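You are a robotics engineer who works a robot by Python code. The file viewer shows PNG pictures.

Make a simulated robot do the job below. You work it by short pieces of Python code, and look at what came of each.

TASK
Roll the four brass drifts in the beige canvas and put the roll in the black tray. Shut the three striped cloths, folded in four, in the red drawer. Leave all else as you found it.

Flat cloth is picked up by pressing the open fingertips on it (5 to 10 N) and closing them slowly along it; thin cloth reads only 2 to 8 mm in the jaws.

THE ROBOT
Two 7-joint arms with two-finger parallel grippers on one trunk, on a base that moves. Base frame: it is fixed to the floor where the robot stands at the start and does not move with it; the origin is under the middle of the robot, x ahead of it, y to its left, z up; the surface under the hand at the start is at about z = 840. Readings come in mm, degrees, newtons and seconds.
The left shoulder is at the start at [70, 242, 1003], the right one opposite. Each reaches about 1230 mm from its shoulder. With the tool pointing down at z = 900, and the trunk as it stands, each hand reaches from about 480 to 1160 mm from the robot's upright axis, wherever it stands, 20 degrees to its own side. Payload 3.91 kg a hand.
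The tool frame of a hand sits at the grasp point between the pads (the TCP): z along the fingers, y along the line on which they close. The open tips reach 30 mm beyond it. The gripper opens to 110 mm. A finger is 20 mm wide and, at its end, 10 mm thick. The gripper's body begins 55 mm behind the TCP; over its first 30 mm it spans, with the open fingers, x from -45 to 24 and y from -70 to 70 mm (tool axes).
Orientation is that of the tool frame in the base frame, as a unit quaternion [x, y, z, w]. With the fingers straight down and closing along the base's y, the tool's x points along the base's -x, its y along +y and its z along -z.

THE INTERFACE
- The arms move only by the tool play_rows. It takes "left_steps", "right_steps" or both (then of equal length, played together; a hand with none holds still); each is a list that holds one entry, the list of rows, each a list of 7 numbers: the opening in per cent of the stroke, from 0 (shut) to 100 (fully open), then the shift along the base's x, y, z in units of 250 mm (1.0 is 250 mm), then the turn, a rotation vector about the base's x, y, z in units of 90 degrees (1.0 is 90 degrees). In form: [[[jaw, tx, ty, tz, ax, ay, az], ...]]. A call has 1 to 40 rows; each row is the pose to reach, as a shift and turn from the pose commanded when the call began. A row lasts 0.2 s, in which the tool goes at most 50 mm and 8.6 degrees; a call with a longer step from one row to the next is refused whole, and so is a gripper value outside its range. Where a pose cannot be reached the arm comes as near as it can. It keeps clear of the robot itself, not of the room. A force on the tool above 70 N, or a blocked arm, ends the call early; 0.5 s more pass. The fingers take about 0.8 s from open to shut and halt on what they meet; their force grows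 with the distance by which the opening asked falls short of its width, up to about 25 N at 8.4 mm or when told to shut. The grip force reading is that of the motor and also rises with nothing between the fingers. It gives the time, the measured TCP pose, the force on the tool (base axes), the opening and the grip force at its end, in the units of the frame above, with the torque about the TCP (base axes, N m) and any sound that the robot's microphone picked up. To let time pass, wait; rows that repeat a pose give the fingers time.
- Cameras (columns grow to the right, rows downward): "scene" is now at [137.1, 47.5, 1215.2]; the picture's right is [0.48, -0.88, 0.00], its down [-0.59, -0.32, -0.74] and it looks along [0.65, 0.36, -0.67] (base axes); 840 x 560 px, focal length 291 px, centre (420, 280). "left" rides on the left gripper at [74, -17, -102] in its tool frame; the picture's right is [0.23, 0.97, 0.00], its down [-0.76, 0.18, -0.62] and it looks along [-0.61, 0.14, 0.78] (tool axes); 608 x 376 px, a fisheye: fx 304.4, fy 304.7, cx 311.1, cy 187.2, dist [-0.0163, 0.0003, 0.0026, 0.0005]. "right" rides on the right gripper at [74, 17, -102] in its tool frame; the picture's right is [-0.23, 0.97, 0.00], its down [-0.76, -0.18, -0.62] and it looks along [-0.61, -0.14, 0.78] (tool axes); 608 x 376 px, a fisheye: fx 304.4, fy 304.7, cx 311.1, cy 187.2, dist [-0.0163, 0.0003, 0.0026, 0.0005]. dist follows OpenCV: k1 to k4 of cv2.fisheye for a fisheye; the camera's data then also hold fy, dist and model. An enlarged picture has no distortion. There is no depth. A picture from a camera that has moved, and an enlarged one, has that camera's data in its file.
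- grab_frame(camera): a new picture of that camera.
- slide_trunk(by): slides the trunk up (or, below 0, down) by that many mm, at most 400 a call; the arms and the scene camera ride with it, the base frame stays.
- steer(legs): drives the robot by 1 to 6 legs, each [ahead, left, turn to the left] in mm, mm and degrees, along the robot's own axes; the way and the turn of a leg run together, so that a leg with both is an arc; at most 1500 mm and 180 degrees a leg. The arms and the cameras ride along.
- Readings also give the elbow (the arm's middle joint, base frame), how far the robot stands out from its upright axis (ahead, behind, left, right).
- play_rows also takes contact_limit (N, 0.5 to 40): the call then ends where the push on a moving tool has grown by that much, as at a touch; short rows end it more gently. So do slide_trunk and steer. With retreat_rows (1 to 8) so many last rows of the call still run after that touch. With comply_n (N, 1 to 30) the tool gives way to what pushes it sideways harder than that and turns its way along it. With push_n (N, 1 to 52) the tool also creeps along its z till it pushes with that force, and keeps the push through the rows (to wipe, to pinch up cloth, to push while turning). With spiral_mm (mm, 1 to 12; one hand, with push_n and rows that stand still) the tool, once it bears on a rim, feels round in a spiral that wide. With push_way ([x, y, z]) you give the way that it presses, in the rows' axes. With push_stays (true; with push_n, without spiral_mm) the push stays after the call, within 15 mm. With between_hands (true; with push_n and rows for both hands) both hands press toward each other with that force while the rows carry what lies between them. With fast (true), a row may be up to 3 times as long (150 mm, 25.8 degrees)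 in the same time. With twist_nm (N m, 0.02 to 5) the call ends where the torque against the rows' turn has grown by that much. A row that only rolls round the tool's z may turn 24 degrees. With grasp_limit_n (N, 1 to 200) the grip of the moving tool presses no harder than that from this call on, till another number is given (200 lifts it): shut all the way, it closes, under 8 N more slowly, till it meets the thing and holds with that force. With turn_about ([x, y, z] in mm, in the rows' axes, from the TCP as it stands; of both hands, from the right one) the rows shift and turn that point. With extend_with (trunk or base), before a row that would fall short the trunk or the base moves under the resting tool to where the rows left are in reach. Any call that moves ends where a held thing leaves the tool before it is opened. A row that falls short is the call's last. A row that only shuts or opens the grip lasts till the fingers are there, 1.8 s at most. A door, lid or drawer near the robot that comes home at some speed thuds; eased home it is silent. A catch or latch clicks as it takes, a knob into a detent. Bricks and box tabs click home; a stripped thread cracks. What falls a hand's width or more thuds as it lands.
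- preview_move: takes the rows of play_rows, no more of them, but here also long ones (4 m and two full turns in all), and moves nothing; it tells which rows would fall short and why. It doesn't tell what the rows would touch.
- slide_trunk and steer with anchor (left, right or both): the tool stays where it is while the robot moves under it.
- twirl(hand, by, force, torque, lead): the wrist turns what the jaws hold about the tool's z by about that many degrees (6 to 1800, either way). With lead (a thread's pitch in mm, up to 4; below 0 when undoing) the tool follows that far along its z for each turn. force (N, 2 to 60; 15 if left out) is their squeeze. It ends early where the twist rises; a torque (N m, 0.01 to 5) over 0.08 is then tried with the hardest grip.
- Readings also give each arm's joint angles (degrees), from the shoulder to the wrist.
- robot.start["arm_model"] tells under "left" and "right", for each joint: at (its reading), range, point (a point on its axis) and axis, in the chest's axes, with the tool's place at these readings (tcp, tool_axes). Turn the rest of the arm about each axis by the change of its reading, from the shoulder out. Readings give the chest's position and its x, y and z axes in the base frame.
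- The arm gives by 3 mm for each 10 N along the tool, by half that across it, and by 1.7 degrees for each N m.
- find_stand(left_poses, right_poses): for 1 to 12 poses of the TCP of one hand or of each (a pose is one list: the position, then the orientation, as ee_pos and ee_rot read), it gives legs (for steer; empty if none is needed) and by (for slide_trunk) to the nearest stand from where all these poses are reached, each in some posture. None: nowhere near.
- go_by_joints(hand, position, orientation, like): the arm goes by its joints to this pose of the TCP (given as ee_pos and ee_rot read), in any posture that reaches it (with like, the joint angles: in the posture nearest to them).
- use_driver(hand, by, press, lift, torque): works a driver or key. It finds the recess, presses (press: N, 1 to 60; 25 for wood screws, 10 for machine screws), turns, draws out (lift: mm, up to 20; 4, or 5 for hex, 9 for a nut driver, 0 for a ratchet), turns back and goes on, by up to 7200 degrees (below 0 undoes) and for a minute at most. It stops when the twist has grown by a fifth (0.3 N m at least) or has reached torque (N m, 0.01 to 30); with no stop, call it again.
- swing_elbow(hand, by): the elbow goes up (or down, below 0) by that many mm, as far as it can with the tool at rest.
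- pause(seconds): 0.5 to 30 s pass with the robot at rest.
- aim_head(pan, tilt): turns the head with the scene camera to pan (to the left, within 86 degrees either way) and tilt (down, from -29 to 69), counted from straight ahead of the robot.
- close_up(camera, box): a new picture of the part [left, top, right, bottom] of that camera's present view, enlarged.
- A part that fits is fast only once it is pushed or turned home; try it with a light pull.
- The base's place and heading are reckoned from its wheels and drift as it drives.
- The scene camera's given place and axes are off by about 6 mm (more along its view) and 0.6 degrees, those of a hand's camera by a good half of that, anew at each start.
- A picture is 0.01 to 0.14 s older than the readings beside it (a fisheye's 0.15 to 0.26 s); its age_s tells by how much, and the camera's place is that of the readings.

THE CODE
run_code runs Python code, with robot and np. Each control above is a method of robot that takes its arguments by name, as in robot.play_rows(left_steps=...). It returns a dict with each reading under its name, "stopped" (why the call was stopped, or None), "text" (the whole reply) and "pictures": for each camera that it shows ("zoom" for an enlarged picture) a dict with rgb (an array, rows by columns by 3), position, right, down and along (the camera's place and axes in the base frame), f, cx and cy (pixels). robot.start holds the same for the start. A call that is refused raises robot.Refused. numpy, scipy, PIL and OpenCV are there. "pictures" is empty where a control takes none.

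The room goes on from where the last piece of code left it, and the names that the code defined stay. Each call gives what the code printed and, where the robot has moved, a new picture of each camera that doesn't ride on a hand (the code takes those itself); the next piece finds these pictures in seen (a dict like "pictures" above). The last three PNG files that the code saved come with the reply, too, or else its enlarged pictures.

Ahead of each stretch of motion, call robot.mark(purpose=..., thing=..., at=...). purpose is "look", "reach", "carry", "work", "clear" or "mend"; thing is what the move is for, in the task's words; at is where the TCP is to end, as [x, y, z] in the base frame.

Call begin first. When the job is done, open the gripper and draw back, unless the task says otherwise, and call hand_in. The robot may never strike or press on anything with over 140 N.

Request:
begin()

```text
The code runs in /workdir/runs/start0.
t: 0.0
left_ee_pos: [521.6, 621.1, 875.2]
left_ee_rot: [0.0, 1.0, 0.0, -0.001]
left_contact_force: [0.0, 0.0, 0.0]
left_torque: [0.0, 0.0, 0.0]
left_width: 110.0
left_finger_force: 0.1
left_joint angles: [-48.1, 82.5, 59.9, 120.2, 91.1, -102.3, 24.2]
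left_elbow: [54.0, 783.0, 964.0]
right_ee_pos: [796.8, 75.9, 880.4]
right_ee_rot: [0.0, 1.0, -0.001, 0.0]
right_contact_force: [0.0, 0.0, 0.0]
right_torque: [0.0, 0.0, 0.0]
right_width: 110.0
right_finger_force: 0.2
right_joint angles: [91.5, 19.2, -84.0, 90.1, 91.1, -96.2, 71.1]
right_elbow: [593.0, -386.0, 1021.0]
trunk travel left (down, up): [-448.0, 492.0]
robot x, y, heading: [0.2, 3.4, 0.0]
stands out: [850.0, 270.0, 870.0, 460.0]
chest position: [8.0, 4.3, 1002.5]
chest axes: [[1.0, -0.0002, -0.0079], [0.0002, 1.0, -0.0043], [0.0079, 0.0043, 1.0]]
head pan, tilt: [28.6, 41.6]
at 0 s; pictures: scene
```

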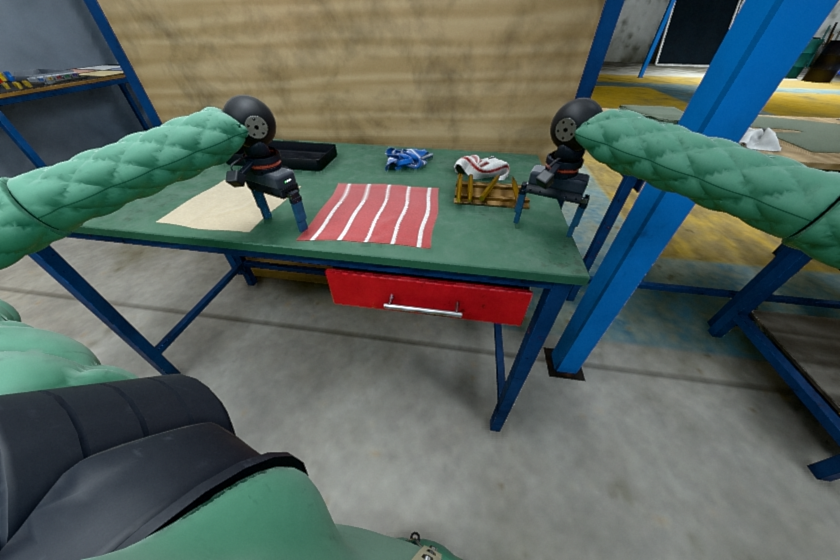

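```python
print(robot.start.keys())
for k,v in robot.start.items():
    if k not in('pictures','text'): print(k,v)
p=robot.start['pictures']['scene']
print({k:v for k,v in p.items() if k!='rgb'})
from PIL import Image
r=robot.close_up(camera='scene',box=[360,120,570,260]); Image.fromarray(r['pictures']['zoom']['rgb']).save('a.png')
print(r['text'])
r=robot.close_up(camera='scene',box=[140,110,380,270]); Image.fromarray(r['pictures']['zoom']['rgb']).save('b.png')
r=robot.close_up(camera='scene',box=[280,160,560,346]); Image.fromarray(r['pictures']['zoom']['rgb']).save('c.png')
```

```text
dict_keys(['stopped', 'text', 't', 'left_ee_pos', 'left_ee_rot', 'left_contact_force', 'left_torque', 'left_width', 'left_finger_force', 'left_joint angles', 'left_elbow', 'right_ee_pos', 'right_ee_rot', 'right_contact_force', 'right_torque', 'right_width', 'right_finger_force', 'right_joint angles', 'right_elbow', 'trunk travel left (down, up)', 'robot x, y, heading', 'stands out', 'chest position', 'chest axes', 'head pan, tilt', 'pictures', 'arm_model'])
stopped None
t 0.0
left_ee_pos [521.6, 621.1, 875.2]
left_ee_rot [0.0, 1.0, 0.0, -0.001]
left_contact_force [0.0, 0.0, 0.0]
left_torque [0.0, 0.0, 0.0]
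left_width 110.0
left_finger_force 0.1
left_joint angles [-48.1, 82.5, 59.9, 120.2, 91.1, -102.3, 24.2]
left_elbow [54.0, 783.0, 964.0]
right_ee_pos [796.8, 75.9, 880.4]
right_ee_rot [0.0, 1.0, -0.001, 0.0]
right_contact_force [0.0, 0.0, 0.0]
right_torque [0.0, 0.0, 0.0]
right_width 110.0
right_finger_force 0.2
right_joint angles [91.5, 19.2, -84.0, 90.1, 91.1, -96.2, 71.1]
right_elbow [593.0, -386.0, 1021.0]
trunk travel left (down, up) [-448.0, 492.0]
robot x, y, heading [0.2, 3.4, 0.0]
stands out [850.0, 270.0, 870.0, 460.0]
chest position [8.0, 4.3, 1002.5]
chest axes [[1.0, -0.0002, -0.0079], [0.0002, 1.0, -0.0043], [0.0079, 0.0043, 1.0]]
head pan, tilt [28.6, 41.6]
arm_model {'left': {'at': [-48.07, 82.54, 59.89, 120.16, 91.11, -102.28, 24.18], 'range': [[-66.0, 170.0], [-23.0, 147.0], [-147.0, 147.0], [2.0, 144.0], [-164.0, 164.0], [-115.0, 115.0], [-172.0, 172.0]], 'point': [[62.0, 151.6, 1.9], [62.0, 238.2, 2.3], [46.4, 399.1, -11.3], [46.2, 778.7, -35.1], [203.1, 748.4, 1.6], [504.7, 612.0, 76.9], [505.5, 612.4, 21.9]], 'axis': [[0.0, -1.0, -0.0043], [0.6741, 0.0032, -0.7386], [0.096, -0.9919, 0.0833], [0.2157, -0.061, -0.9745], [-0.8884, 0.402, -0.2218], [-0.4094, -0.9122, -0.0137], [-0.0141, -0.0087, 0.9999]], 'slides': [False, False, False, False, False, False, False], 'tcp': [507.4, 613.6, -113.1], 'tool_axes': [[-0.9999, -0.0001, -0.0141], [-0.0002, 1.0, 0.0087], [0.0141, 0.0087, -0.9999]]}, 'right': {'at': [91.49, 19.19, -84.02, 90.13, 91.09, -96.17, 71.07], 'range': [[-66.0, 170.0], [-23.0, 147.0], [-147.0, 147.0], [2.0, 144.0], [-164.0, 164.0], [-115.0, 115.0], [-172.0, 172.0]], 'point': [[62.0, -160.2, 0.5], [62.0, -246.8, 0.2], [215.2, -300.2, 5.1], [584.5, -389.8, 21.1], [670.8, -251.8, 41.3], [779.8, 67.1, 81.7], [780.6, 67.5, 26.7]], 'axis': [[0.0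, -1.0, -0.0043], [0.0339, 0.0043, -0.9994], [0.9439, -0.3288, 0.0306], [-0.0679, -0.1026, 0.9924], [0.321, 0.9396, 0.1191], [0.9458, -0.3246, 0.0119], [0.0151, 0.0072, -0.9999]], 'slides': [False, False, False, False, False, False, False], 'tcp': [782.6, 68.5, -108.2], 'tool_axes': [[-0.9999, 0.0003, -0.0151], [0.0002, 1.0, 0.0072], [0.0151, 0.0072, -0.9999]]}}
{'position': array([ 137.1,   47.5, 1215.2]), 'right': array([ 0.4792, -0.8777,  0.    ]), 'down': array([-0.5885, -0.3213, -0.7419]), 'along': array([ 0.6512,  0.3555, -0.6705]), 'f': 290.7, 'cx': 420.0, 'cy': 280.0, 'age_s': 0.028}
4.00 times; it has an f, cx and cy of its own
at 0 s; pictures: a.png, b.png, c.png
```

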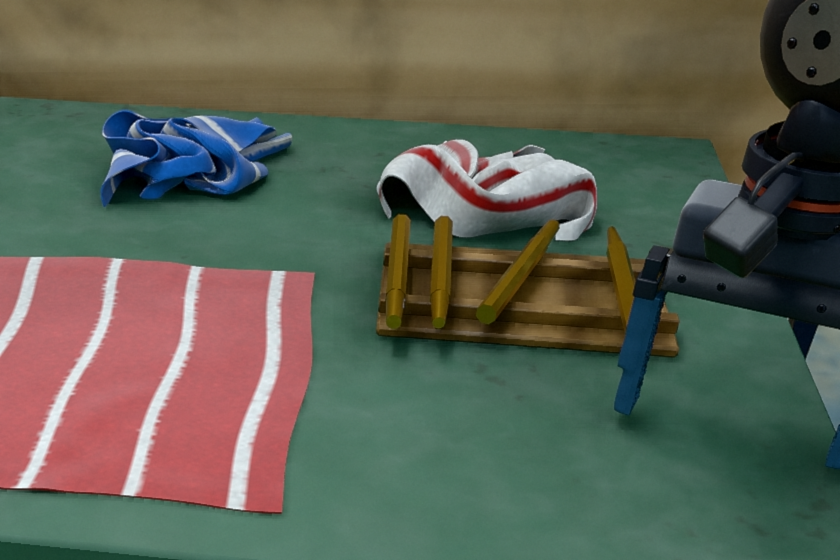

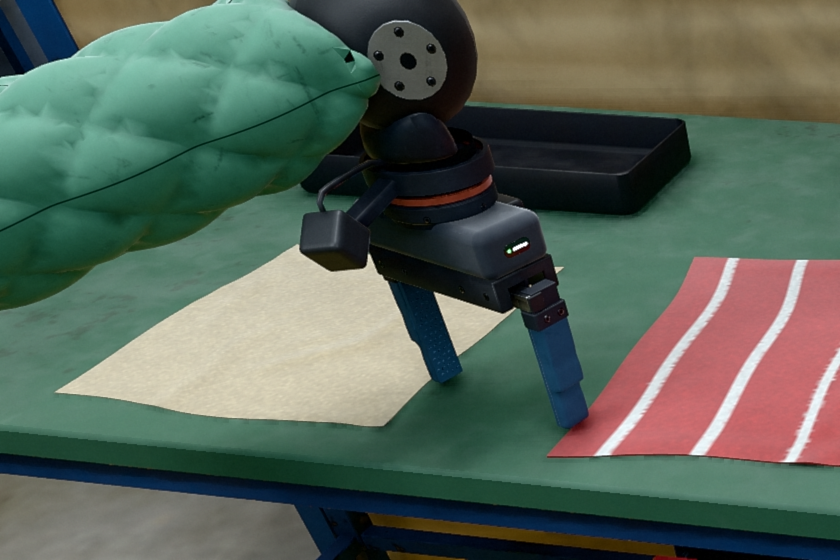

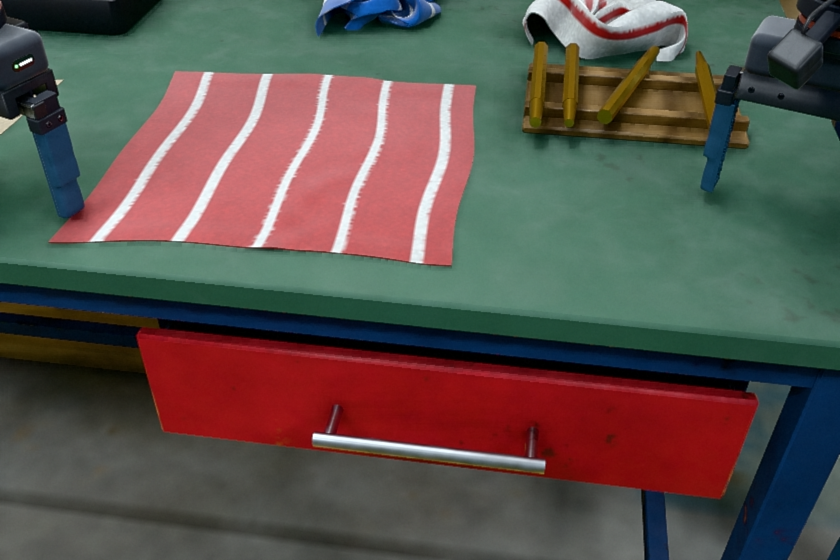

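```python
import cv2, pickle
from scipy.spatial.transform import Rotation as R
np.set_printoptions(precision=1,suppress=True,linewidth=160)
def ray(p,u,v):
    x=(u-p['cx'])/p['f']; y=(v-p['cy'])/p.get('fy',p['f'])
    if p.get('dist') is not None and p.get('model','')!='' :
        k=p['dist']; td=np.hypot(x,y); t=td
        for _ in range(10):
            t=td/(1+k[0]*t**2+k[1]*t**4+k[2]*t**6+k[3]*t**8)
        s=np.sin(t)/max(td,1e-9); d=np.array([x*s,y*s,np.cos(t)])
    else: d=np.array([x,y,1.0])
    d=d[0]*np.array(p['right'])+d[1]*np.array(p['down'])+d[2]*np.array(p['along'])
    return d/np.linalg.norm(d)
def hit(p,u,v,z=840):
    d=ray(p,u,v); o=np.array(p['position']); return o+d*(z-o[2])/d[2]
def proj(p,P):
    P=np.asarray(P,float)-np.array(p['position'])
    x=P@np.array(p['right']); y=P@np.array(p['down']); z=P@np.array(p['along'])
    if p.get('dist') is not None and p.get('model','')!='':
        k=p['dist']; r=np.hypot(x,y)+1e-9; t=np.arctan2(r,z)
        td=t*(1+k[0]*t**2+k[1]*t**4+k[2]*t**6+k[3]*t**8)
        return np.stack([p['cx']+p['f']*td*x/r,p['cy']+p.get('fy',p['f'])*td*y/r],-1)
    z=np.where(z>1e-3,z,1e-3)
    return np.stack([p['cx']+p['f']*x/z,p['cy']+p['f']*y/z],-1)
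def tri(obs):
    A=np.zeros((3,3));b=np.zeros(3)
    for p,u,v in obs:
        d=ray(p,u,v);M=np.eye(3)-np.outer(d,d);A+=M;b+=M@np.array(p['position'])
    P=np.linalg.solve(A,b)
    return P,[float(np.linalg.norm(np.cross(P-np.array(p['position']),ray(p,u,v)))) for p,u,v in obs]
def save(p,n,s=1):
    im=p['rgb'] if isinstance(p,dict) else p
    if s!=1: im=cv2.resize(im,None,fx=s,fy=s,interpolation=cv2.INTER_CUBIC)
    Image.fromarray(im).save(n)
def grab(c): return robot.grab_frame(camera=c)['pictures'][c]
def zoom(c,box): return robot.close_up(camera=c,box=[int(b) for b in box])['pictures']['zoom']
S0=grab('scene');L0=grab('left');R0=grab('right')
print({k:v for k,v in L0.items() if k!='rgb'})
save(L0,'a.png',1.6);save(R0,'b.png',1.6)
for n,uv in dict(tableNR=(588,281),tableNL=(66,232),tableFR=(537,155),cNL=(296,240),cNR=(431,248),cFR=(438,188),cFL=(338,184),canNL=(156,222),canNR=(250,231),canFR=(301,186)).items(): print(n,hit(S0,*uv))
def top(p,x0,x1,y0,y1,z=840,s=1.0):
    xs=np.arange(x1,x0,-1/s);ys=np.arange(y1,y0,-1/s)
    X,Y=np.meshgrid(xs,ys,indexing='ij');uv=proj(p,np.stack([X,Y,np.full_like(X,z)],-1)).astype(np.float32)
    return cv2.remap(p['rgb'],uv[...,0],uv[...,1],cv2.INTER_CUBIC)
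save(top(S0,100,1300,-100,1400,s=0.7),'c.png')
```

```text
{'position': array([447.6, 603. , 977.3]), 'right': array([-0.2,  1. ,  0. ]), 'down': array([0.8, 0.2, 0.6]), 'along': array([ 0.6,  0.1, -0.8]), 'f': 304.4, 'cx': 311.1, 'cy': 187.2, 'fy': 304.7, 'dist': array([-0.,  0.,  0.,  0.]), 'model': 'fisheye', 'age_s': 0.218}
tableNR [653.4 -37.7 840. ]
tableNL [ 250. 1059.  840.]
tableFR [1308.2  197.4  840. ]
cNL [485.5 558.5 840. ]
cNR [604.9 275.4 840. ]
cFR [883.8 394.4 840. ]
cFL [763.5 672.9 840. ]
canNL [376.5 921.2 840. ]
canNR [460.5 682.4 840. ]
canFR [699.4 760.9 840. ]
at 0 s; pictures: a.png, b.png, c.png
```

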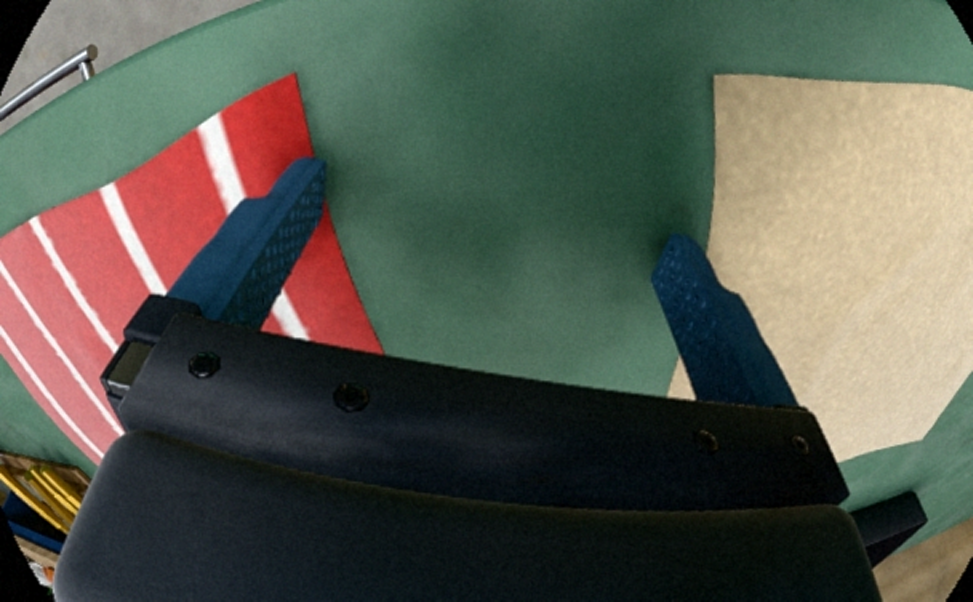

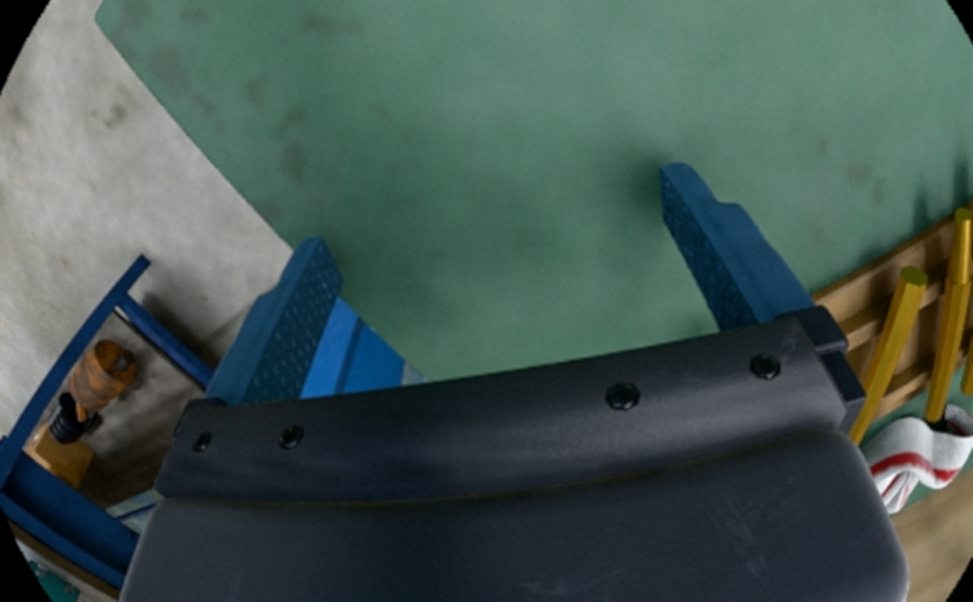

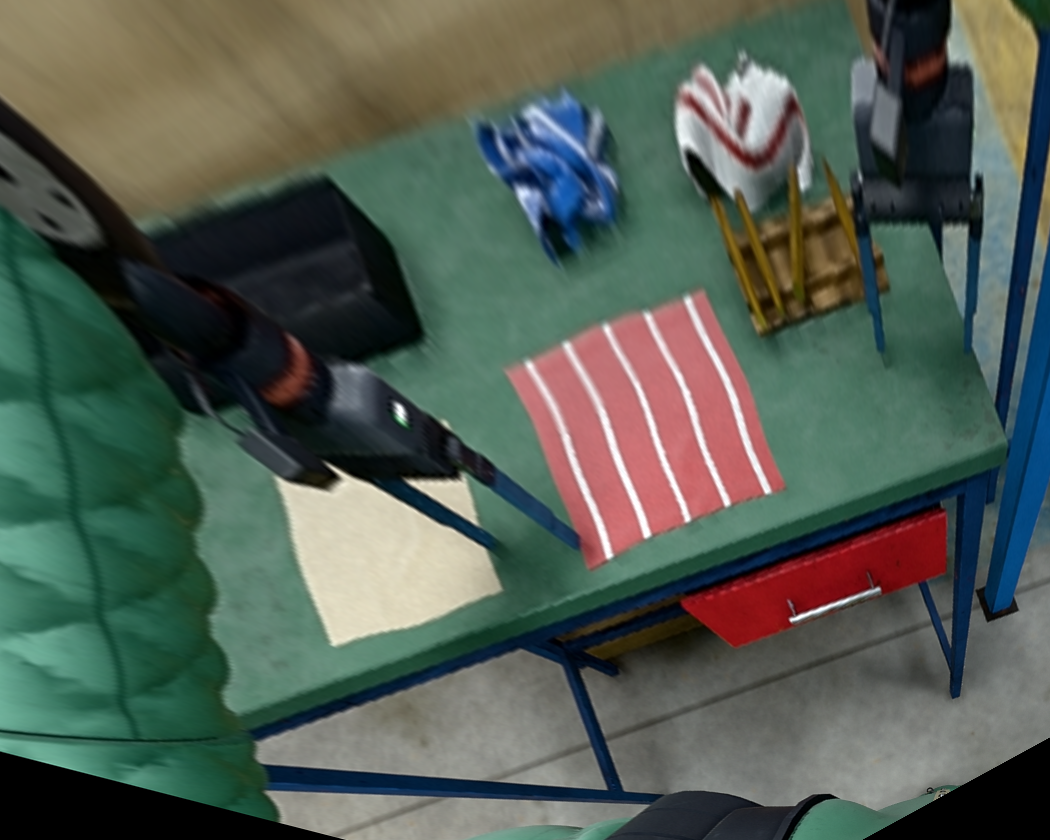

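```python
Zb=zoom('scene',[140,110,380,270]); Zc=zoom('scene',[280,160,560,346]); Za=zoom('scene',[360,120,570,260])
print(tri([(Zb,547,457),(L0,296/1.6,73/1.6)]))
print(tri([(Zb,384,426),(L0,714/1.6,75/1.6)]))
print('table corner',tri([(S0,588,281),(R0,95/1.6,19/1.6)]))
print('handle left end',tri([(Zc,313,440),(L0,93/1.6,51/1.6)]))
print('drift3 near end',tri([(Za,487,315),(R0,914/1.6,276/1.6)]))
print('drift2 near end',tri([(Za,439,323),(R0,963/1.6,213/1.6)]))
save(zoom('scene',[440,145,545,215]),'a.png')
save(zoom('scene',[370,130,470,197]),'b.png')
save(zoom('scene',[240,120,360,200]),'c.png')
```

```text
(array([483.1, 552.8, 842.7]), [1.1475809010077622, 1.1475809010076827])
(array([454.9, 669.7, 845.2]), [2.0031093346139643, 2.0031093346139306])
table corner (array([675.6, -45.2, 828.5]), [5.565702561364614, 5.565702561364554])
handle left end (array([507.2, 343.6, 712. ]), [1.9974328725763697, 1.9974328725761998])
drift3 near end (array([849. , 248.4, 856. ]), [0.13285412943524927, 0.1328541294354396])
drift2 near end (array([819.5, 271. , 857.2]), [0.45063324222610546, 0.4506332422259067])
at 0 s; pictures: a.png, b.png, c.png
```

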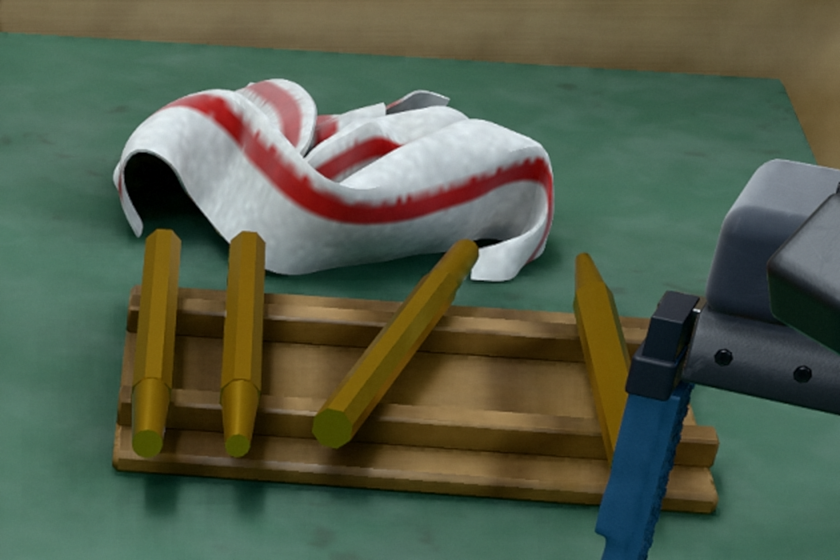

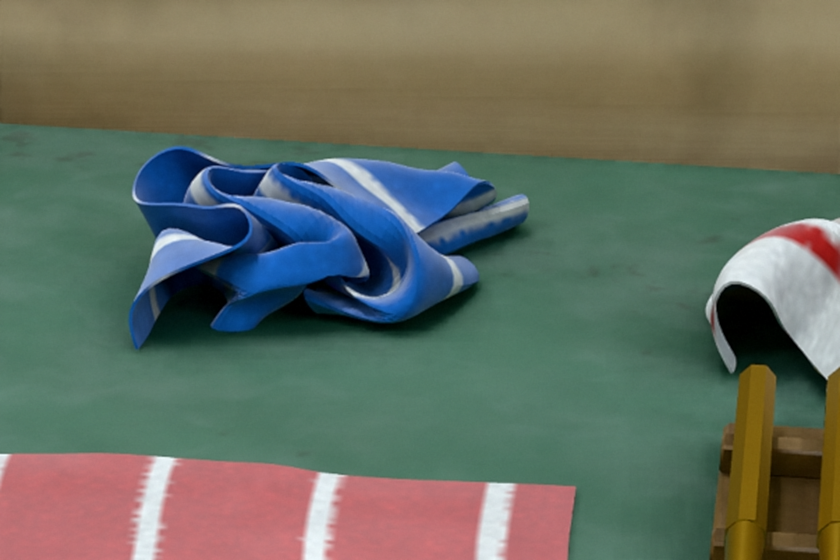

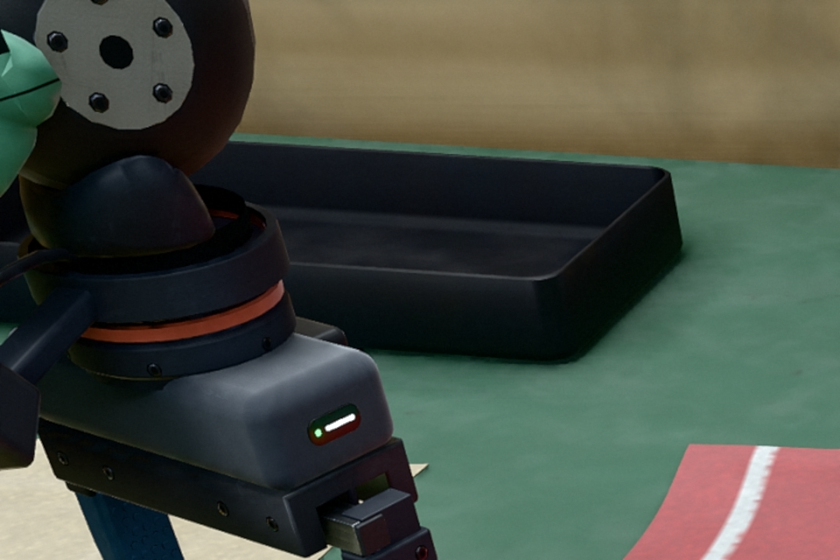

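```python
import time
# bench edge from picture
e=[hit(S0,*uv) for uv in [(588,281),(66,232)]]
d=e[1]-e[0];TH=np.degrees(np.arctan2(-d[0],d[1]));print(TH)
def setframe(th):
    global TH,U,W,B
    TH=th;c,s=np.cos(np.radians(th)),np.sin(np.radians(th))
    U=np.array([c,s,0]);W=np.array([-s,c,0]);B=np.array([U,W,[0,0,1]])
setframe(TH)
def tb(P): return np.asarray(P,float)@B.T
def fb(p): return np.asarray(p,float)@B
def hb(p,u,v,z=840): return tb(hit(p,u,v,z))
Zt=zoom('scene',[240,120,360,200]);Zr=zoom('scene',[440,145,545,215]);Zl=zoom('scene',[370,130,470,197])
print('tray NR bottom',hb(Zt,570,362),'FR',hb(Zt,682,250), 'NL',hb(Zb,303,193))
print('blue',hb(Zl,138,348),hb(Zl,400,324),hb(Zl,525,220))
print('white',hb(Zr,138,237),hb(Zr,490,281))
for n,uv in dict(d1a=(148,442),d1b=(162,238),d2a=(238,445),d2b=(247,240),d3a=(332,427),d3b=(465,250),d4b=(583,257)).items(): print(n,hb(Zr,*uv,z=861))
for n,uv in dict(tableNR=(588,281),tableNL=(66,232),tableFR=(537,155),cNL=(296,240),cNR=(431,248),cFR=(438,188),cFL=(338,184),canNL=(156,222),canNR=(250,231),canFR=(301,186)).items(): print(n,hb(S0,*uv))
print(tb([507.2,343.6,712]), hb(Zc,545,467,712))
save(zoom('scene',[0,200,330,420]),'a.png')
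```

```text
20.19559940540817
tray NR bottom [1031.6  455.1  840. ] FR [1181.4  455.9  840. ] NL [1038.2  798.6  840. ]
blue [1063.4  245.2  840. ] [1102.5  147.3  840. ] [1226.2  111.4  840. ]
white [1073.    13.8  840. ] [1050.4 -123.6  840. ]
d1a [854.5   0.9 861. ]
d1b [1021.5    3.8  861. ]
d2a [856.7 -28.2 861. ]
d2b [1024.3  -28.1  861. ]
d3a [874.  -58.6 861. ]
d3b [1026.9 -109.2  861. ]
d4b [1026.8 -152.4  861. ]
tableNR [ 600.2 -260.9  840. ]
tableNL [600.2 907.6 840. ]
tableFR [1296.  -266.4  840. ]
cNL [648.4 356.5 840. ]
cNR [662.8  49.6 840. ]
cFR [965.6  65.  840. ]
cFL [948.8 367.9 840. ]
canNL [671.4 734.6 840. ]
canNR [667.8 481.4 840. ]
canFR [919.1 472.6 840. ]
[594.6 147.4 712. ] [591.1 -32.5 712. ]
at 0 s; pictures: a.png
```

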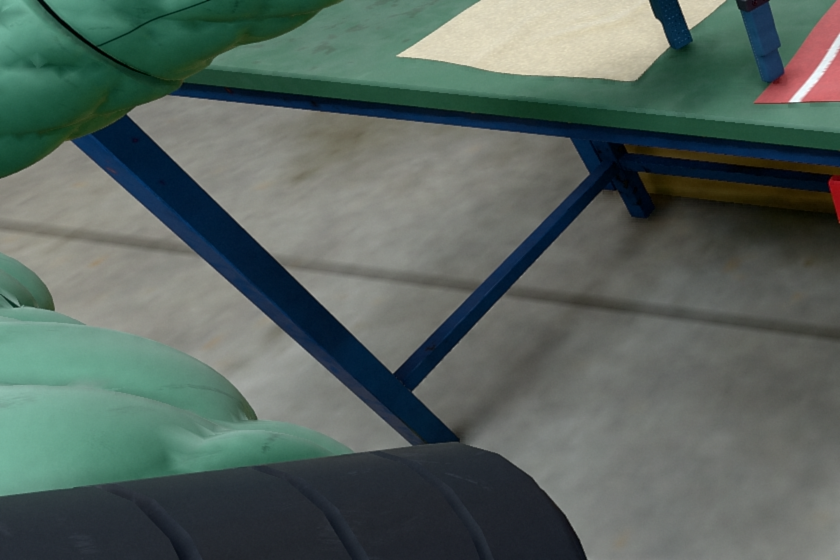

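```python
ST={k:v for k,v in robot.start.items() if k!='pictures'}
def upd(r,show=True):
    for k,v in r.items():
        if k not in('pictures',): ST[k]=v
    if show: status(r)
    return r
def status(r=None):
    s=''
    for h in('left','right'):
        s+=f"{h[0]}: p{tb(ST[h+'_ee_pos'])} F{tb(ST[h+'_contact_force'])} w{ST[h+'_width']} g{ST[h+'_finger_force']} | "
    print(f"t={ST['t']}",s,'STOP:' +str(r['stopped']) if r and r.get('stopped') else '')
    if r:
        known=('t:','left_','right_','trunk travel','robot x','stands out','chest ','head pan')
        ex=[l for l in r['text'].split('\n') if l.strip() and not l.startswith(known)]
        if ex: print('   >>',' / '.join(ex))
robot.mark(purpose='reach',thing='brass drifts',at=[796.8,75.9,1100])
r=upd(robot.slide_trunk(by=220))
robot.mark(purpose='look',thing='free room to the left',at=[796.8,75.9,1100])
r=upd(robot.aim_head(pan=75,tilt=42))
print(r['text'])
```

```text
t=3.1 l: p[ 704.3  403.3 1094.1] F[ 0.3 -0.3  0.2] w110.0 g0.1 | r: p[ 774.3 -203.2 1099.2] F[-0.3  0.4  0.1] w110.0 g0.1 |  
t=4.7 l: p[ 704.   403.3 1094.6] F[ 0.2 -0.5  0.1] w110.0 g0.1 | r: p[ 774.4 -203.9 1100.1] F[-0.4  0.3  0. ] w110.0 g0.0 |  
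t: 4.7
left_ee_pos: [521.5, 621.5, 1094.6]
left_ee_rot: [0.0, 1.0, 0.0, -0.002]
left_contact_force: [0.4, -0.4, 0.1]
left_torque: [0.05, 0.04, 0.0]
left_width: 110.0
left_finger_force: 0.1
left_joint angles: [-48.0, 82.3, 59.9, 120.4, 91.1, -102.4, 24.2]
left_elbow: [53.0, 783.0, 1182.0]
right_ee_pos: [797.2, 76.0, 1100.1]
right_ee_rot: [0.0, 1.0, -0.001, -0.001]
right_contact_force: [-0.5, 0.1, 0.0]
right_torque: [-0.03, -0.08, 0.01]
right_width: 110.0
right_finger_force: 0.0
right_joint angles: [91.4, 19.3, -84.0, 90.4, 91.1, -96.3, 71.2]
right_elbow: [592.0, -387.0, 1240.0]
trunk travel left (down, up): [-668.0, 272.0]
robot x, y, heading: [0.2, 3.4, 0.0]
stands out: [850.0, 270.0, 870.0, 460.0]
chest position: [9.8, 5.3, 1222.4]
chest axes: [[1.0, -0.0002, -0.008], [0.0002, 1.0, -0.0044], [0.008, 0.0043, 1.0]]
head pan, tilt: [75.1, 42.0]
at 5 s; pictures: scene
```

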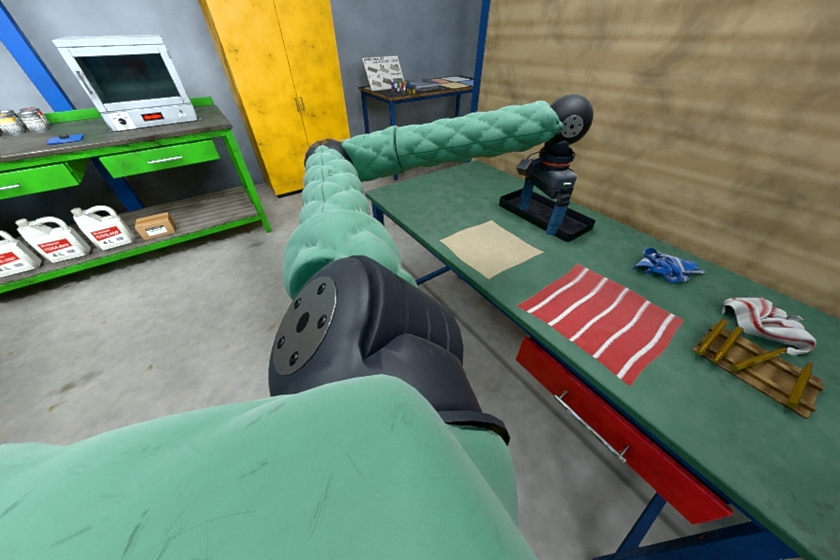

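```python
S1=seen['scene'];print(hit(S1,268,230,0),hit(S1,0,295,0))
R1=grab('right');L1=grab('left')
save(R1,'a.png',1.6);save(L1,'b.png',1.6)
Z1=zoom('scene',[680,285,840,425]);save(Z1,'c.png')
```

```text
[-676.9 2628.6    0. ] [-2404.8  2242.7     0. ]
at 5 s; pictures: a.png, b.png, c.png
```

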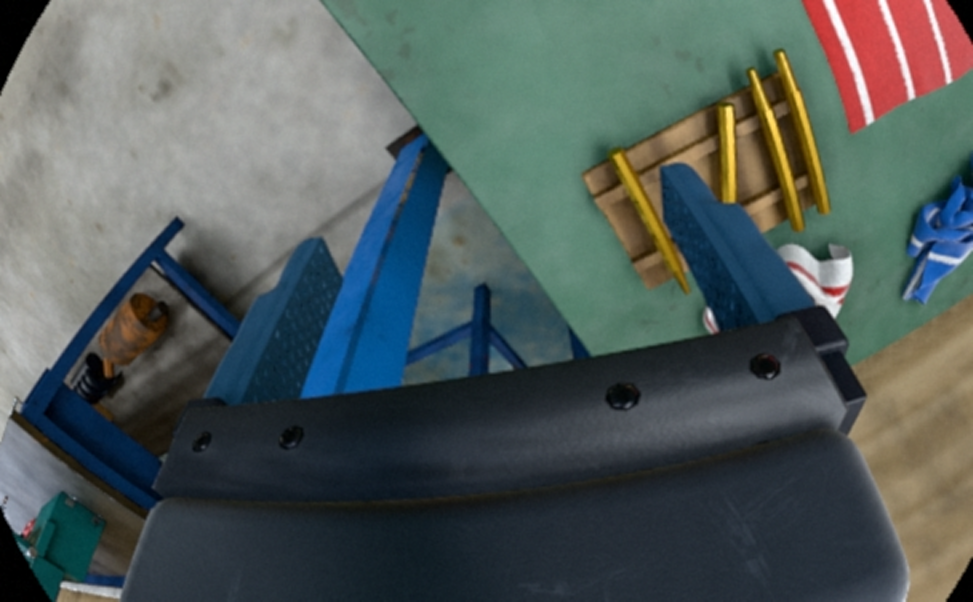

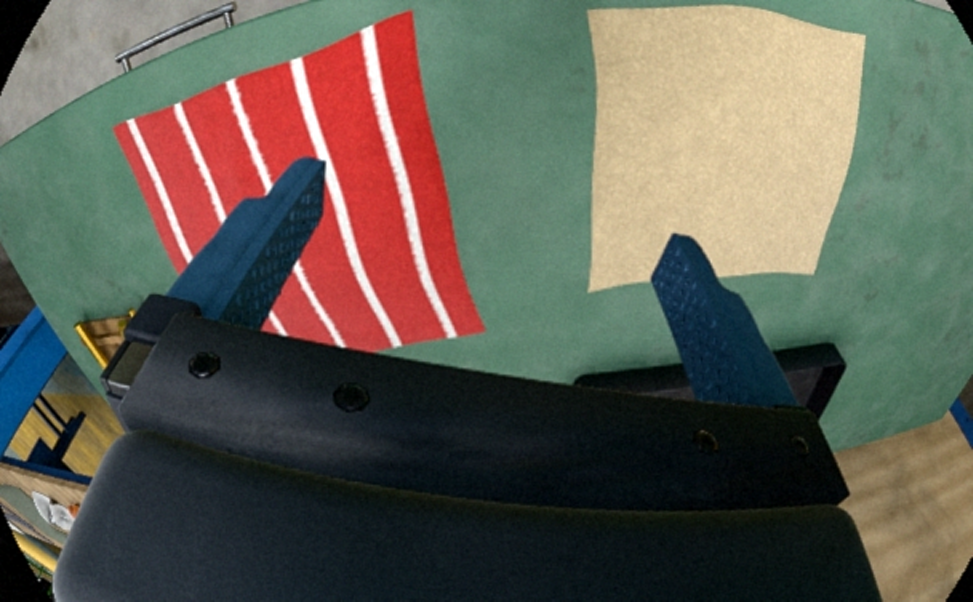

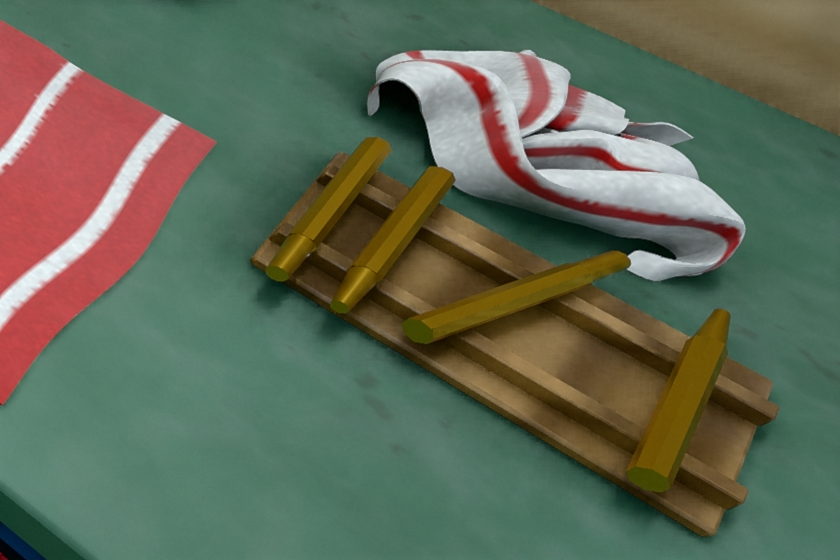

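```python
def drive_to(u,w,head,**kw):
    x,y,h=ST['robot x, y, heading']
    T=fb([u,w,0])[:2]-np.array([x,y]); c,s=np.cos(np.radians(h)),np.sin(np.radians(h))
    loc=np.array([c*T[0]+s*T[1],-s*T[0]+c*T[1]]); th=np.radians(head-h)
    if abs(th)>1e-4:
        V=np.array([[np.sin(th),-(1-np.cos(th))],[1-np.cos(th),np.sin(th)]])/th; loc=np.linalg.solve(V,loc)
    print('leg',loc,head-h)
    return upd(robot.steer(legs=[[float(loc[0]),float(loc[1]),float(head-h)]],**kw))
for n,a,b in [('d1n',(276,273),(779,52)),('d2n',(340,307),(753,71)),('d3n',(419,330),(726,106)),('d4n',(650,480),(618,153)),('d4f',(722,312),(688,292)),('d1f',(378,144),(824,211)),('d2f',(440,174),(798,228))]:
    P,e=tri([(Z1,*a),(R1,b[0]/1.6,b[1]/1.6)]);print(n,tb(P),e)
robot.mark(purpose='reach',thing='brass drifts',at=list(fb([847,406,1100])))
r=drive_to(40,330,20.2)
r=upd(robot.aim_head(pan=0,tilt=42))
print(r['text'])
```

```text
d1n [858.7   0.4 850.1] [0.8462775911444964, 0.846277591144595]
d2n [863.2 -29.  850.1] [1.6944864480523059, 1.694486448052175]
d3n [881.4 -61.  849.1] [0.2764546072338728, 0.2764546072337371]
d4n [ 875.6 -158.7  846.7] [0.46744267863494554, 0.46744267863492456]
d4f [1046.4 -158.3  840.6] [0.000432157125144196, 0.00043215712515069386]
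d1f [1025.7    2.1  848.1] [1.1311980529197714, 1.131198052919813]
d2f [1031.7  -29.7  845.7] [0.9782838366210751, 0.9782838366210329]
leg [-19.4 330.3] 20.2
t=7.6 l: p[ 562.4  947.9 1096.2] F[ 0.2 -0.2 -0.1] w110.0 g0.0 | r: p[ 836.5  401.4 1099.9] F[-0.3  0.   0. ] w110.0 g0.0 |  
t=9.5 l: p[ 562.4  949.5 1095. ] F[ 0.2 -0.1  0.1] w110.0 g0.0 | r: p[ 836.2  402.3 1099.8] F[-0.4 -0.   0.1] w110.0 g0.1 |  
t: 9.5
left_ee_pos: [200.0, 1085.3, 1095.0]
left_ee_rot: [-0.174, 0.985, 0.0, -0.002]
left_contact_force: [0.2, 0.0, 0.1]
left_torque: [0.0, 0.04, 0.0]
left_width: 110.0
left_finger_force: 0.0
left_joint angles: [-48.0, 82.3, 59.9, 120.3, 91.1, -102.4, 24.2]
left_elbow: [-296.0, 1076.0, 1182.0]
right_ee_pos: [645.9, 666.2, 1099.8]
right_ee_rot: [-0.174, 0.985, -0.001, -0.001]
right_contact_force: [-0.4, -0.2, 0.1]
right_torque: [0.03, -0.06, 0.0]
right_width: 110.0
right_finger_force: 0.1
right_joint angles: [91.4, 19.4, -84.0, 90.4, 91.1, -96.3, 71.2]
right_elbow: [611.0, 161.0, 1240.0]
trunk travel left (down, up): [-668.0, 272.0]
robot x, y, heading: [-78.5, 324.3, 19.8]
stands out: [850.0, 270.0, 870.0, 460.0]
chest position: [-70.2, 331.1, 1222.4]
chest axes: [[0.9398, 0.3416, -0.008], [-0.3417, 0.9398, -0.0043], [0.0061, 0.0068, 1.0]]
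head pan, tilt: [-0.1, 42.0]
at 10 s; pictures: scene
```

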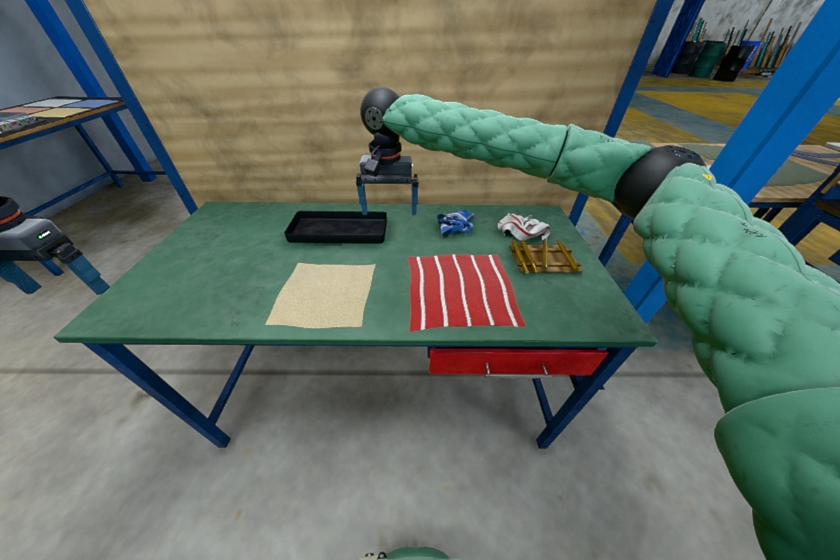

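```python
S2=seen['scene'];print(tb(S2['position']))
e=[hit(S2,*uv) for uv in [(657,342),(55,338)]];d=e[1]-e[0];print(np.degrees(np.arctan2(-d[0],d[1])),tb(e))
print('far',hb(S2,206,202),hb(S2,563,207))
def topb(p,u0,u1,w0,w1,z=840,s=1.0,grid=50):
    us=np.arange(u1,u0,-1/s);ws=np.arange(w1,w0,-1/s)
    X,Y=np.meshgrid(us,ws,indexing='ij');uv=proj(p,fb(np.stack([X,Y,np.full_like(X,z)],-1))).astype(np.float32)
    im=cv2.remap(p['rgb'],uv[...,0],uv[...,1],cv2.INTER_CUBIC)
    if grid:
        for u in range(int(np.ceil(u0/grid))*grid,int(u1),grid):
            y=int(round((u1-u)*s)); cv2.putText(im,str(u),(2,y-2),0,0.4,(255,255,0),1)
            for w in range(int(np.ceil(w0/grid))*grid,int(w1),grid):
                x=int(round((w1-w)*s)); cv2.drawMarker(im,(x,y),(255,255,0),cv2.MARKER_CROSS,5,1)
        for w in range(int(np.ceil(w0/grid))*grid,int(w1),grid):
            x=int(round((w1-w)*s)); cv2.putText(im,str(w),(x-12,12),0,0.4,(255,255,0),1)
    return im
def zoomb(u0,u1,w0,w1,z0=840,z1=860,cam='scene',p=None):
    p=p or grab(cam)
    uv=proj(p,fb([[u,w,z] for u in(u0,u1) for w in (w0,w1) for z in(z0,z1)]))
    a=uv.min(0);b=uv.max(0);H,Wd=p['rgb'].shape[:2]
    return zoom(cam,[max(0,a[0]),max(0,a[1]),min(Wd,b[0]+1),min(H,b[1]+1)])
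def topz(u0,u1,w0,w1,z=840,s=2,name='a.png',grid=50):
    Z=zoomb(u0,u1,w0,w1,z,z+20);im=topb(Z,u0,u1,w0,w1,z,s,grid)
    if name: save(im,name)
    return Z
Zc2=topz(630,1250,420,850,s=1.6,name='a.png')
Zr2=zoom('scene',[490,205,600,285]);save(Zr2,'b.png')
R2=grab('right');save(R2,'c.png',1.6)
```

```text
[ 188.1  335.4 1434.5]
19.63582194093871 [[ 610.7 -253.9  840. ]
 [ 625.2 1232.1  840. ]]
far [1328.6 1237.5  840. ] [1290.  -271.9  840. ]
at 10 s; pictures: a.png, b.png, c.png
```

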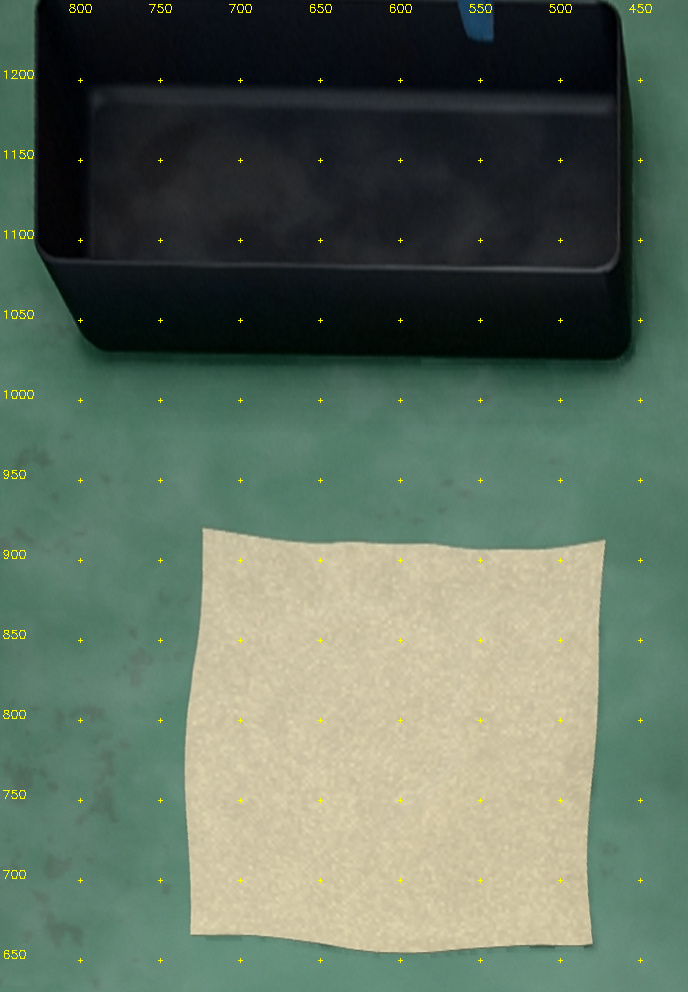

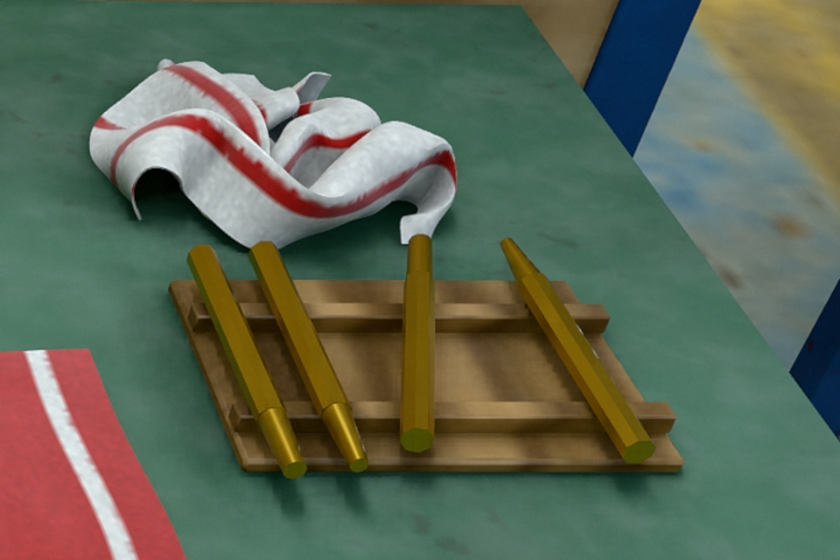

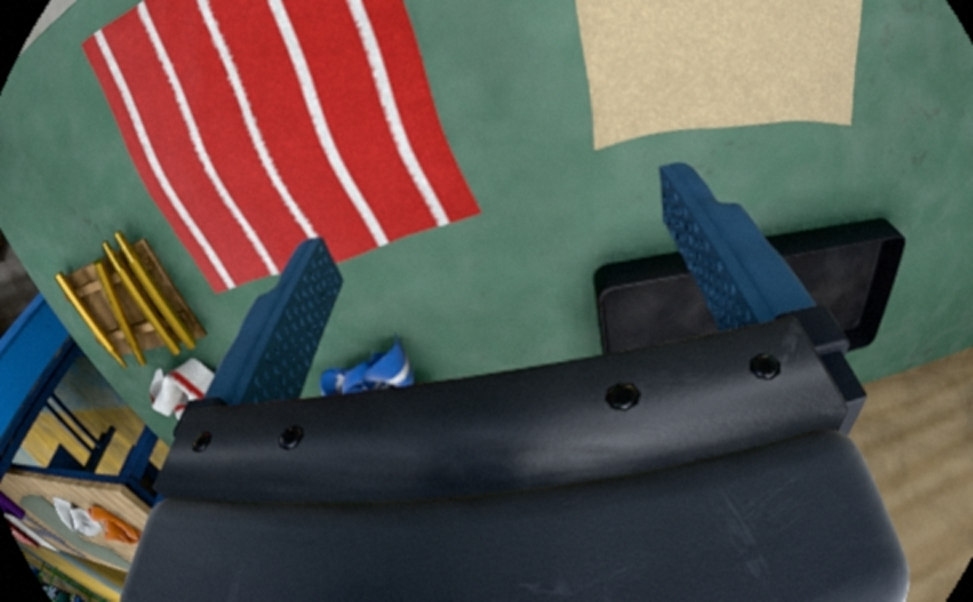

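```python
RD=R.from_quat([0,1,0,0])
def RB(): return R.from_euler('z',TH,degrees=True)
def ori(yaw=0,fw=0,lf=0):
    # bench-frame tool rotation. fw: fingers point away from the robot by fw deg; lf: fingers point to the left by lf deg
    return R.from_rotvec(np.radians([lf,-fw,0]))*R.from_euler('z',yaw,degrees=True)*RD
JAW={'left':100.,'right':100.}
def cur(h): return tb(ST[h+'_ee_pos']), RB().inv()*R.from_quat(ST[h+'_ee_rot'])
def wp(p=None,o=None,j=None,v=None,r=None): return dict(p=p,o=o,j=j,v=v,r=r)
def plan(left=None,right=None,v=45,blend=40,acc=14,wmax=8.0,jmax=25):
    hands={h:w for h,w in(('left',left),('right',right)) if w}
    n=max(len(w) for w in hands.values());K=[];vs=np.full(n,float(v));rs=np.full(n,float(blend))
    for h,ws in hands.items():
        p0,o0=cur(h);p,o,j=p0,o0,JAW[h];k=[np.r_[j,0,0,0,0,0,0]];prev=np.zeros(3)
        for i in range(n):
            w=ws[i] if i<len(ws) else wp()
            if w['p'] is not None:p=np.array(w['p'],float)
            if w['o'] is not None:o=w['o']
            if w['j'] is not None:j=w['j']/1.1
            if w['v'] is not None:vs[i]=w['v']
            if w['r'] is not None:rs[i]=w['r']
            rv=np.degrees((o*o0.inv()).as_rotvec());a=np.linalg.norm(rv)
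            if a>1e-6:
                alt=rv*(1-360/a)
                if np.linalg.norm(alt-prev)<np.linalg.norm(rv-prev): rv=alt
            prev=rv
            k.append(np.r_[j,p-p0,rv])
        K.append(np.array(k))
    K=np.concatenate(K,1);H=len(hands)
    def ln(d):
        d=np.atleast_2d(d)
        return np.max([np.linalg.norm(d[:,7*i+1:7*i+4],axis=1) for i in range(H)],0),np.max([np.linalg.norm(d[:,7*i+4:7*i+7],axis=1) for i in range(H)],0),np.max([abs(d[:,7*i]) for i in range(H)],0)
    L=np.maximum(ln(np.diff(K,axis=0))[0],1e-6)
    pts=[K[0]];pv=[vs[0]];last=K[0]
    for i in range(1,n+1):
        if i<n and rs[i-1]>0:
            a=K[i]+(K[i-1]-K[i])*min(rs[i-1]/L[i-1],.5);b=K[i]+(K[i+1]-K[i])*min(rs[i-1]/L[i],.5)
        else:a=b=K[i]
        for t in np.linspace(0,1,61)[1:]:pts.append(last+(a-last)*t);pv.append(vs[i-1])
        if a is not b:
            for t in np.linspace(0,1,31)[1:]:pts.append((1-t)**2*a+2*t*(1-t)*K[i]+t*t*b);pv.append(vs[i-1]*(1-t)+vs[i]*t)
        last=b
    pts=np.array(pts);pv=np.array(pv)[1:];dl,da,dj=ln(np.diff(pts,axis=0))
    ds=np.maximum(np.maximum(dl,da*45/wmax),dj*45/jmax)+1e-9
    vl=np.minimum(45,pv*ds/np.maximum(dl,1e-9));vv=np.r_[0,np.minimum(vl[:-1],vl[1:]),0]
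    for i in range(1,len(vv)):vv[i]=min(vv[i],np.sqrt(vv[i-1]**2+2*acc*ds[i-1]))
    for i in range(len(vv)-2,-1,-1):vv[i]=min(vv[i],np.sqrt(vv[i+1]**2+2*acc*ds[i]))
    T=np.r_[0,np.cumsum(ds/np.maximum((vv[:-1]+vv[1:])/2,1e-3))];N=max(1,int(np.ceil(T[-1])))
    ts=np.linspace(0,T[-1],N+1)[1:];Q=np.stack([np.interp(ts,T,pts[:,c]) for c in range(7*H)],1)
    return {h:Q[:,7*i:7*i+7] for i,h in enumerate(hands)}
def torows(Q,base=None):
    out=[]
    for q in Q:
        d=q[1:4];rv=R.from_rotvec(np.radians(q[4:7]))
        if base is not None: d=d-base[1:4];rv=rv*R.from_rotvec(np.radians(base[4:7])).inv()
        out.append([float(np.clip(q[0],0,100))]+[float(x) for x in fb(d)/250]+[float(x) for x in fb(np.degrees(rv.as_rotvec()))/90])
    return out
def run(P,show=True,**kw):
    N=len(next(iter(P.values())));nc=int(np.ceil(N/40));cuts=np.linspace(0,N,nc+1).round().astype(int)
    for a,b in zip(cuts[:-1],cuts[1:]):
        args={h+'_steps':[torows(Q[a:b],Q[a-1] if a else None)] for h,Q in P.items()}
        r=upd(robot.play_rows(**args,**kw),show and b==N)
        for h,Q in P.items():JAW[h]=float(np.clip(Q[b-1][0],0,100))
        if r['stopped']:
            if not(show and b==N):status(r)
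            break
    return r
def prev(P):
    N=len(next(iter(P.values())));idx=np.unique(np.linspace(0,N-1,min(N,40)).round().astype(int))
    r=robot.preview_move(**{h+'_steps':[torows(Q[idx])] for h,Q in P.items()});print(N,'rows:',r['text']);return r
def move(left=None,right=None,v=45,blend=40,acc=14,wmax=8.0,jmax=25,**kw): return run(plan(left,right,v,blend,acc,wmax,jmax),**kw)
def mark(pu,th,p): robot.mark(purpose=pu,thing=th,at=[float(x) for x in fb(p)])
def joints():
    for h in('left','right'):print(h,ST[h+'_joint angles'],'elbow',tb(ST[h+'_elbow']))
prev(plan(right=[wp([945,-13,980],ori(0),62),wp([945,-13,880])]))
prev(plan(right=[wp([945,-13,980],ori(0),62),wp([820,600,960],ori(90)),wp([820,600,872])]))
prev(plan(right=[wp([945,-13,980],ori(0),62),wp([820,600,960],ori(-90)),wp([820,600,872])]))
joints()
save(zoom('scene',[508,236,586,278]),'a.png')
```

```text
16 rows: every row is in reach
28 rows: every row is in reach
28 rows: every row is in reach
left [-48.0, 82.3, 59.9, 120.3, 91.1, -102.4, 24.2] elbow [  93.7 1112.  1182. ]
right [91.4, 19.4, -84.0, 90.4, 91.1, -96.3, 71.2] elbow [ 629.   -59.8 1240. ]
at 10 s; pictures: scene, a.png
```

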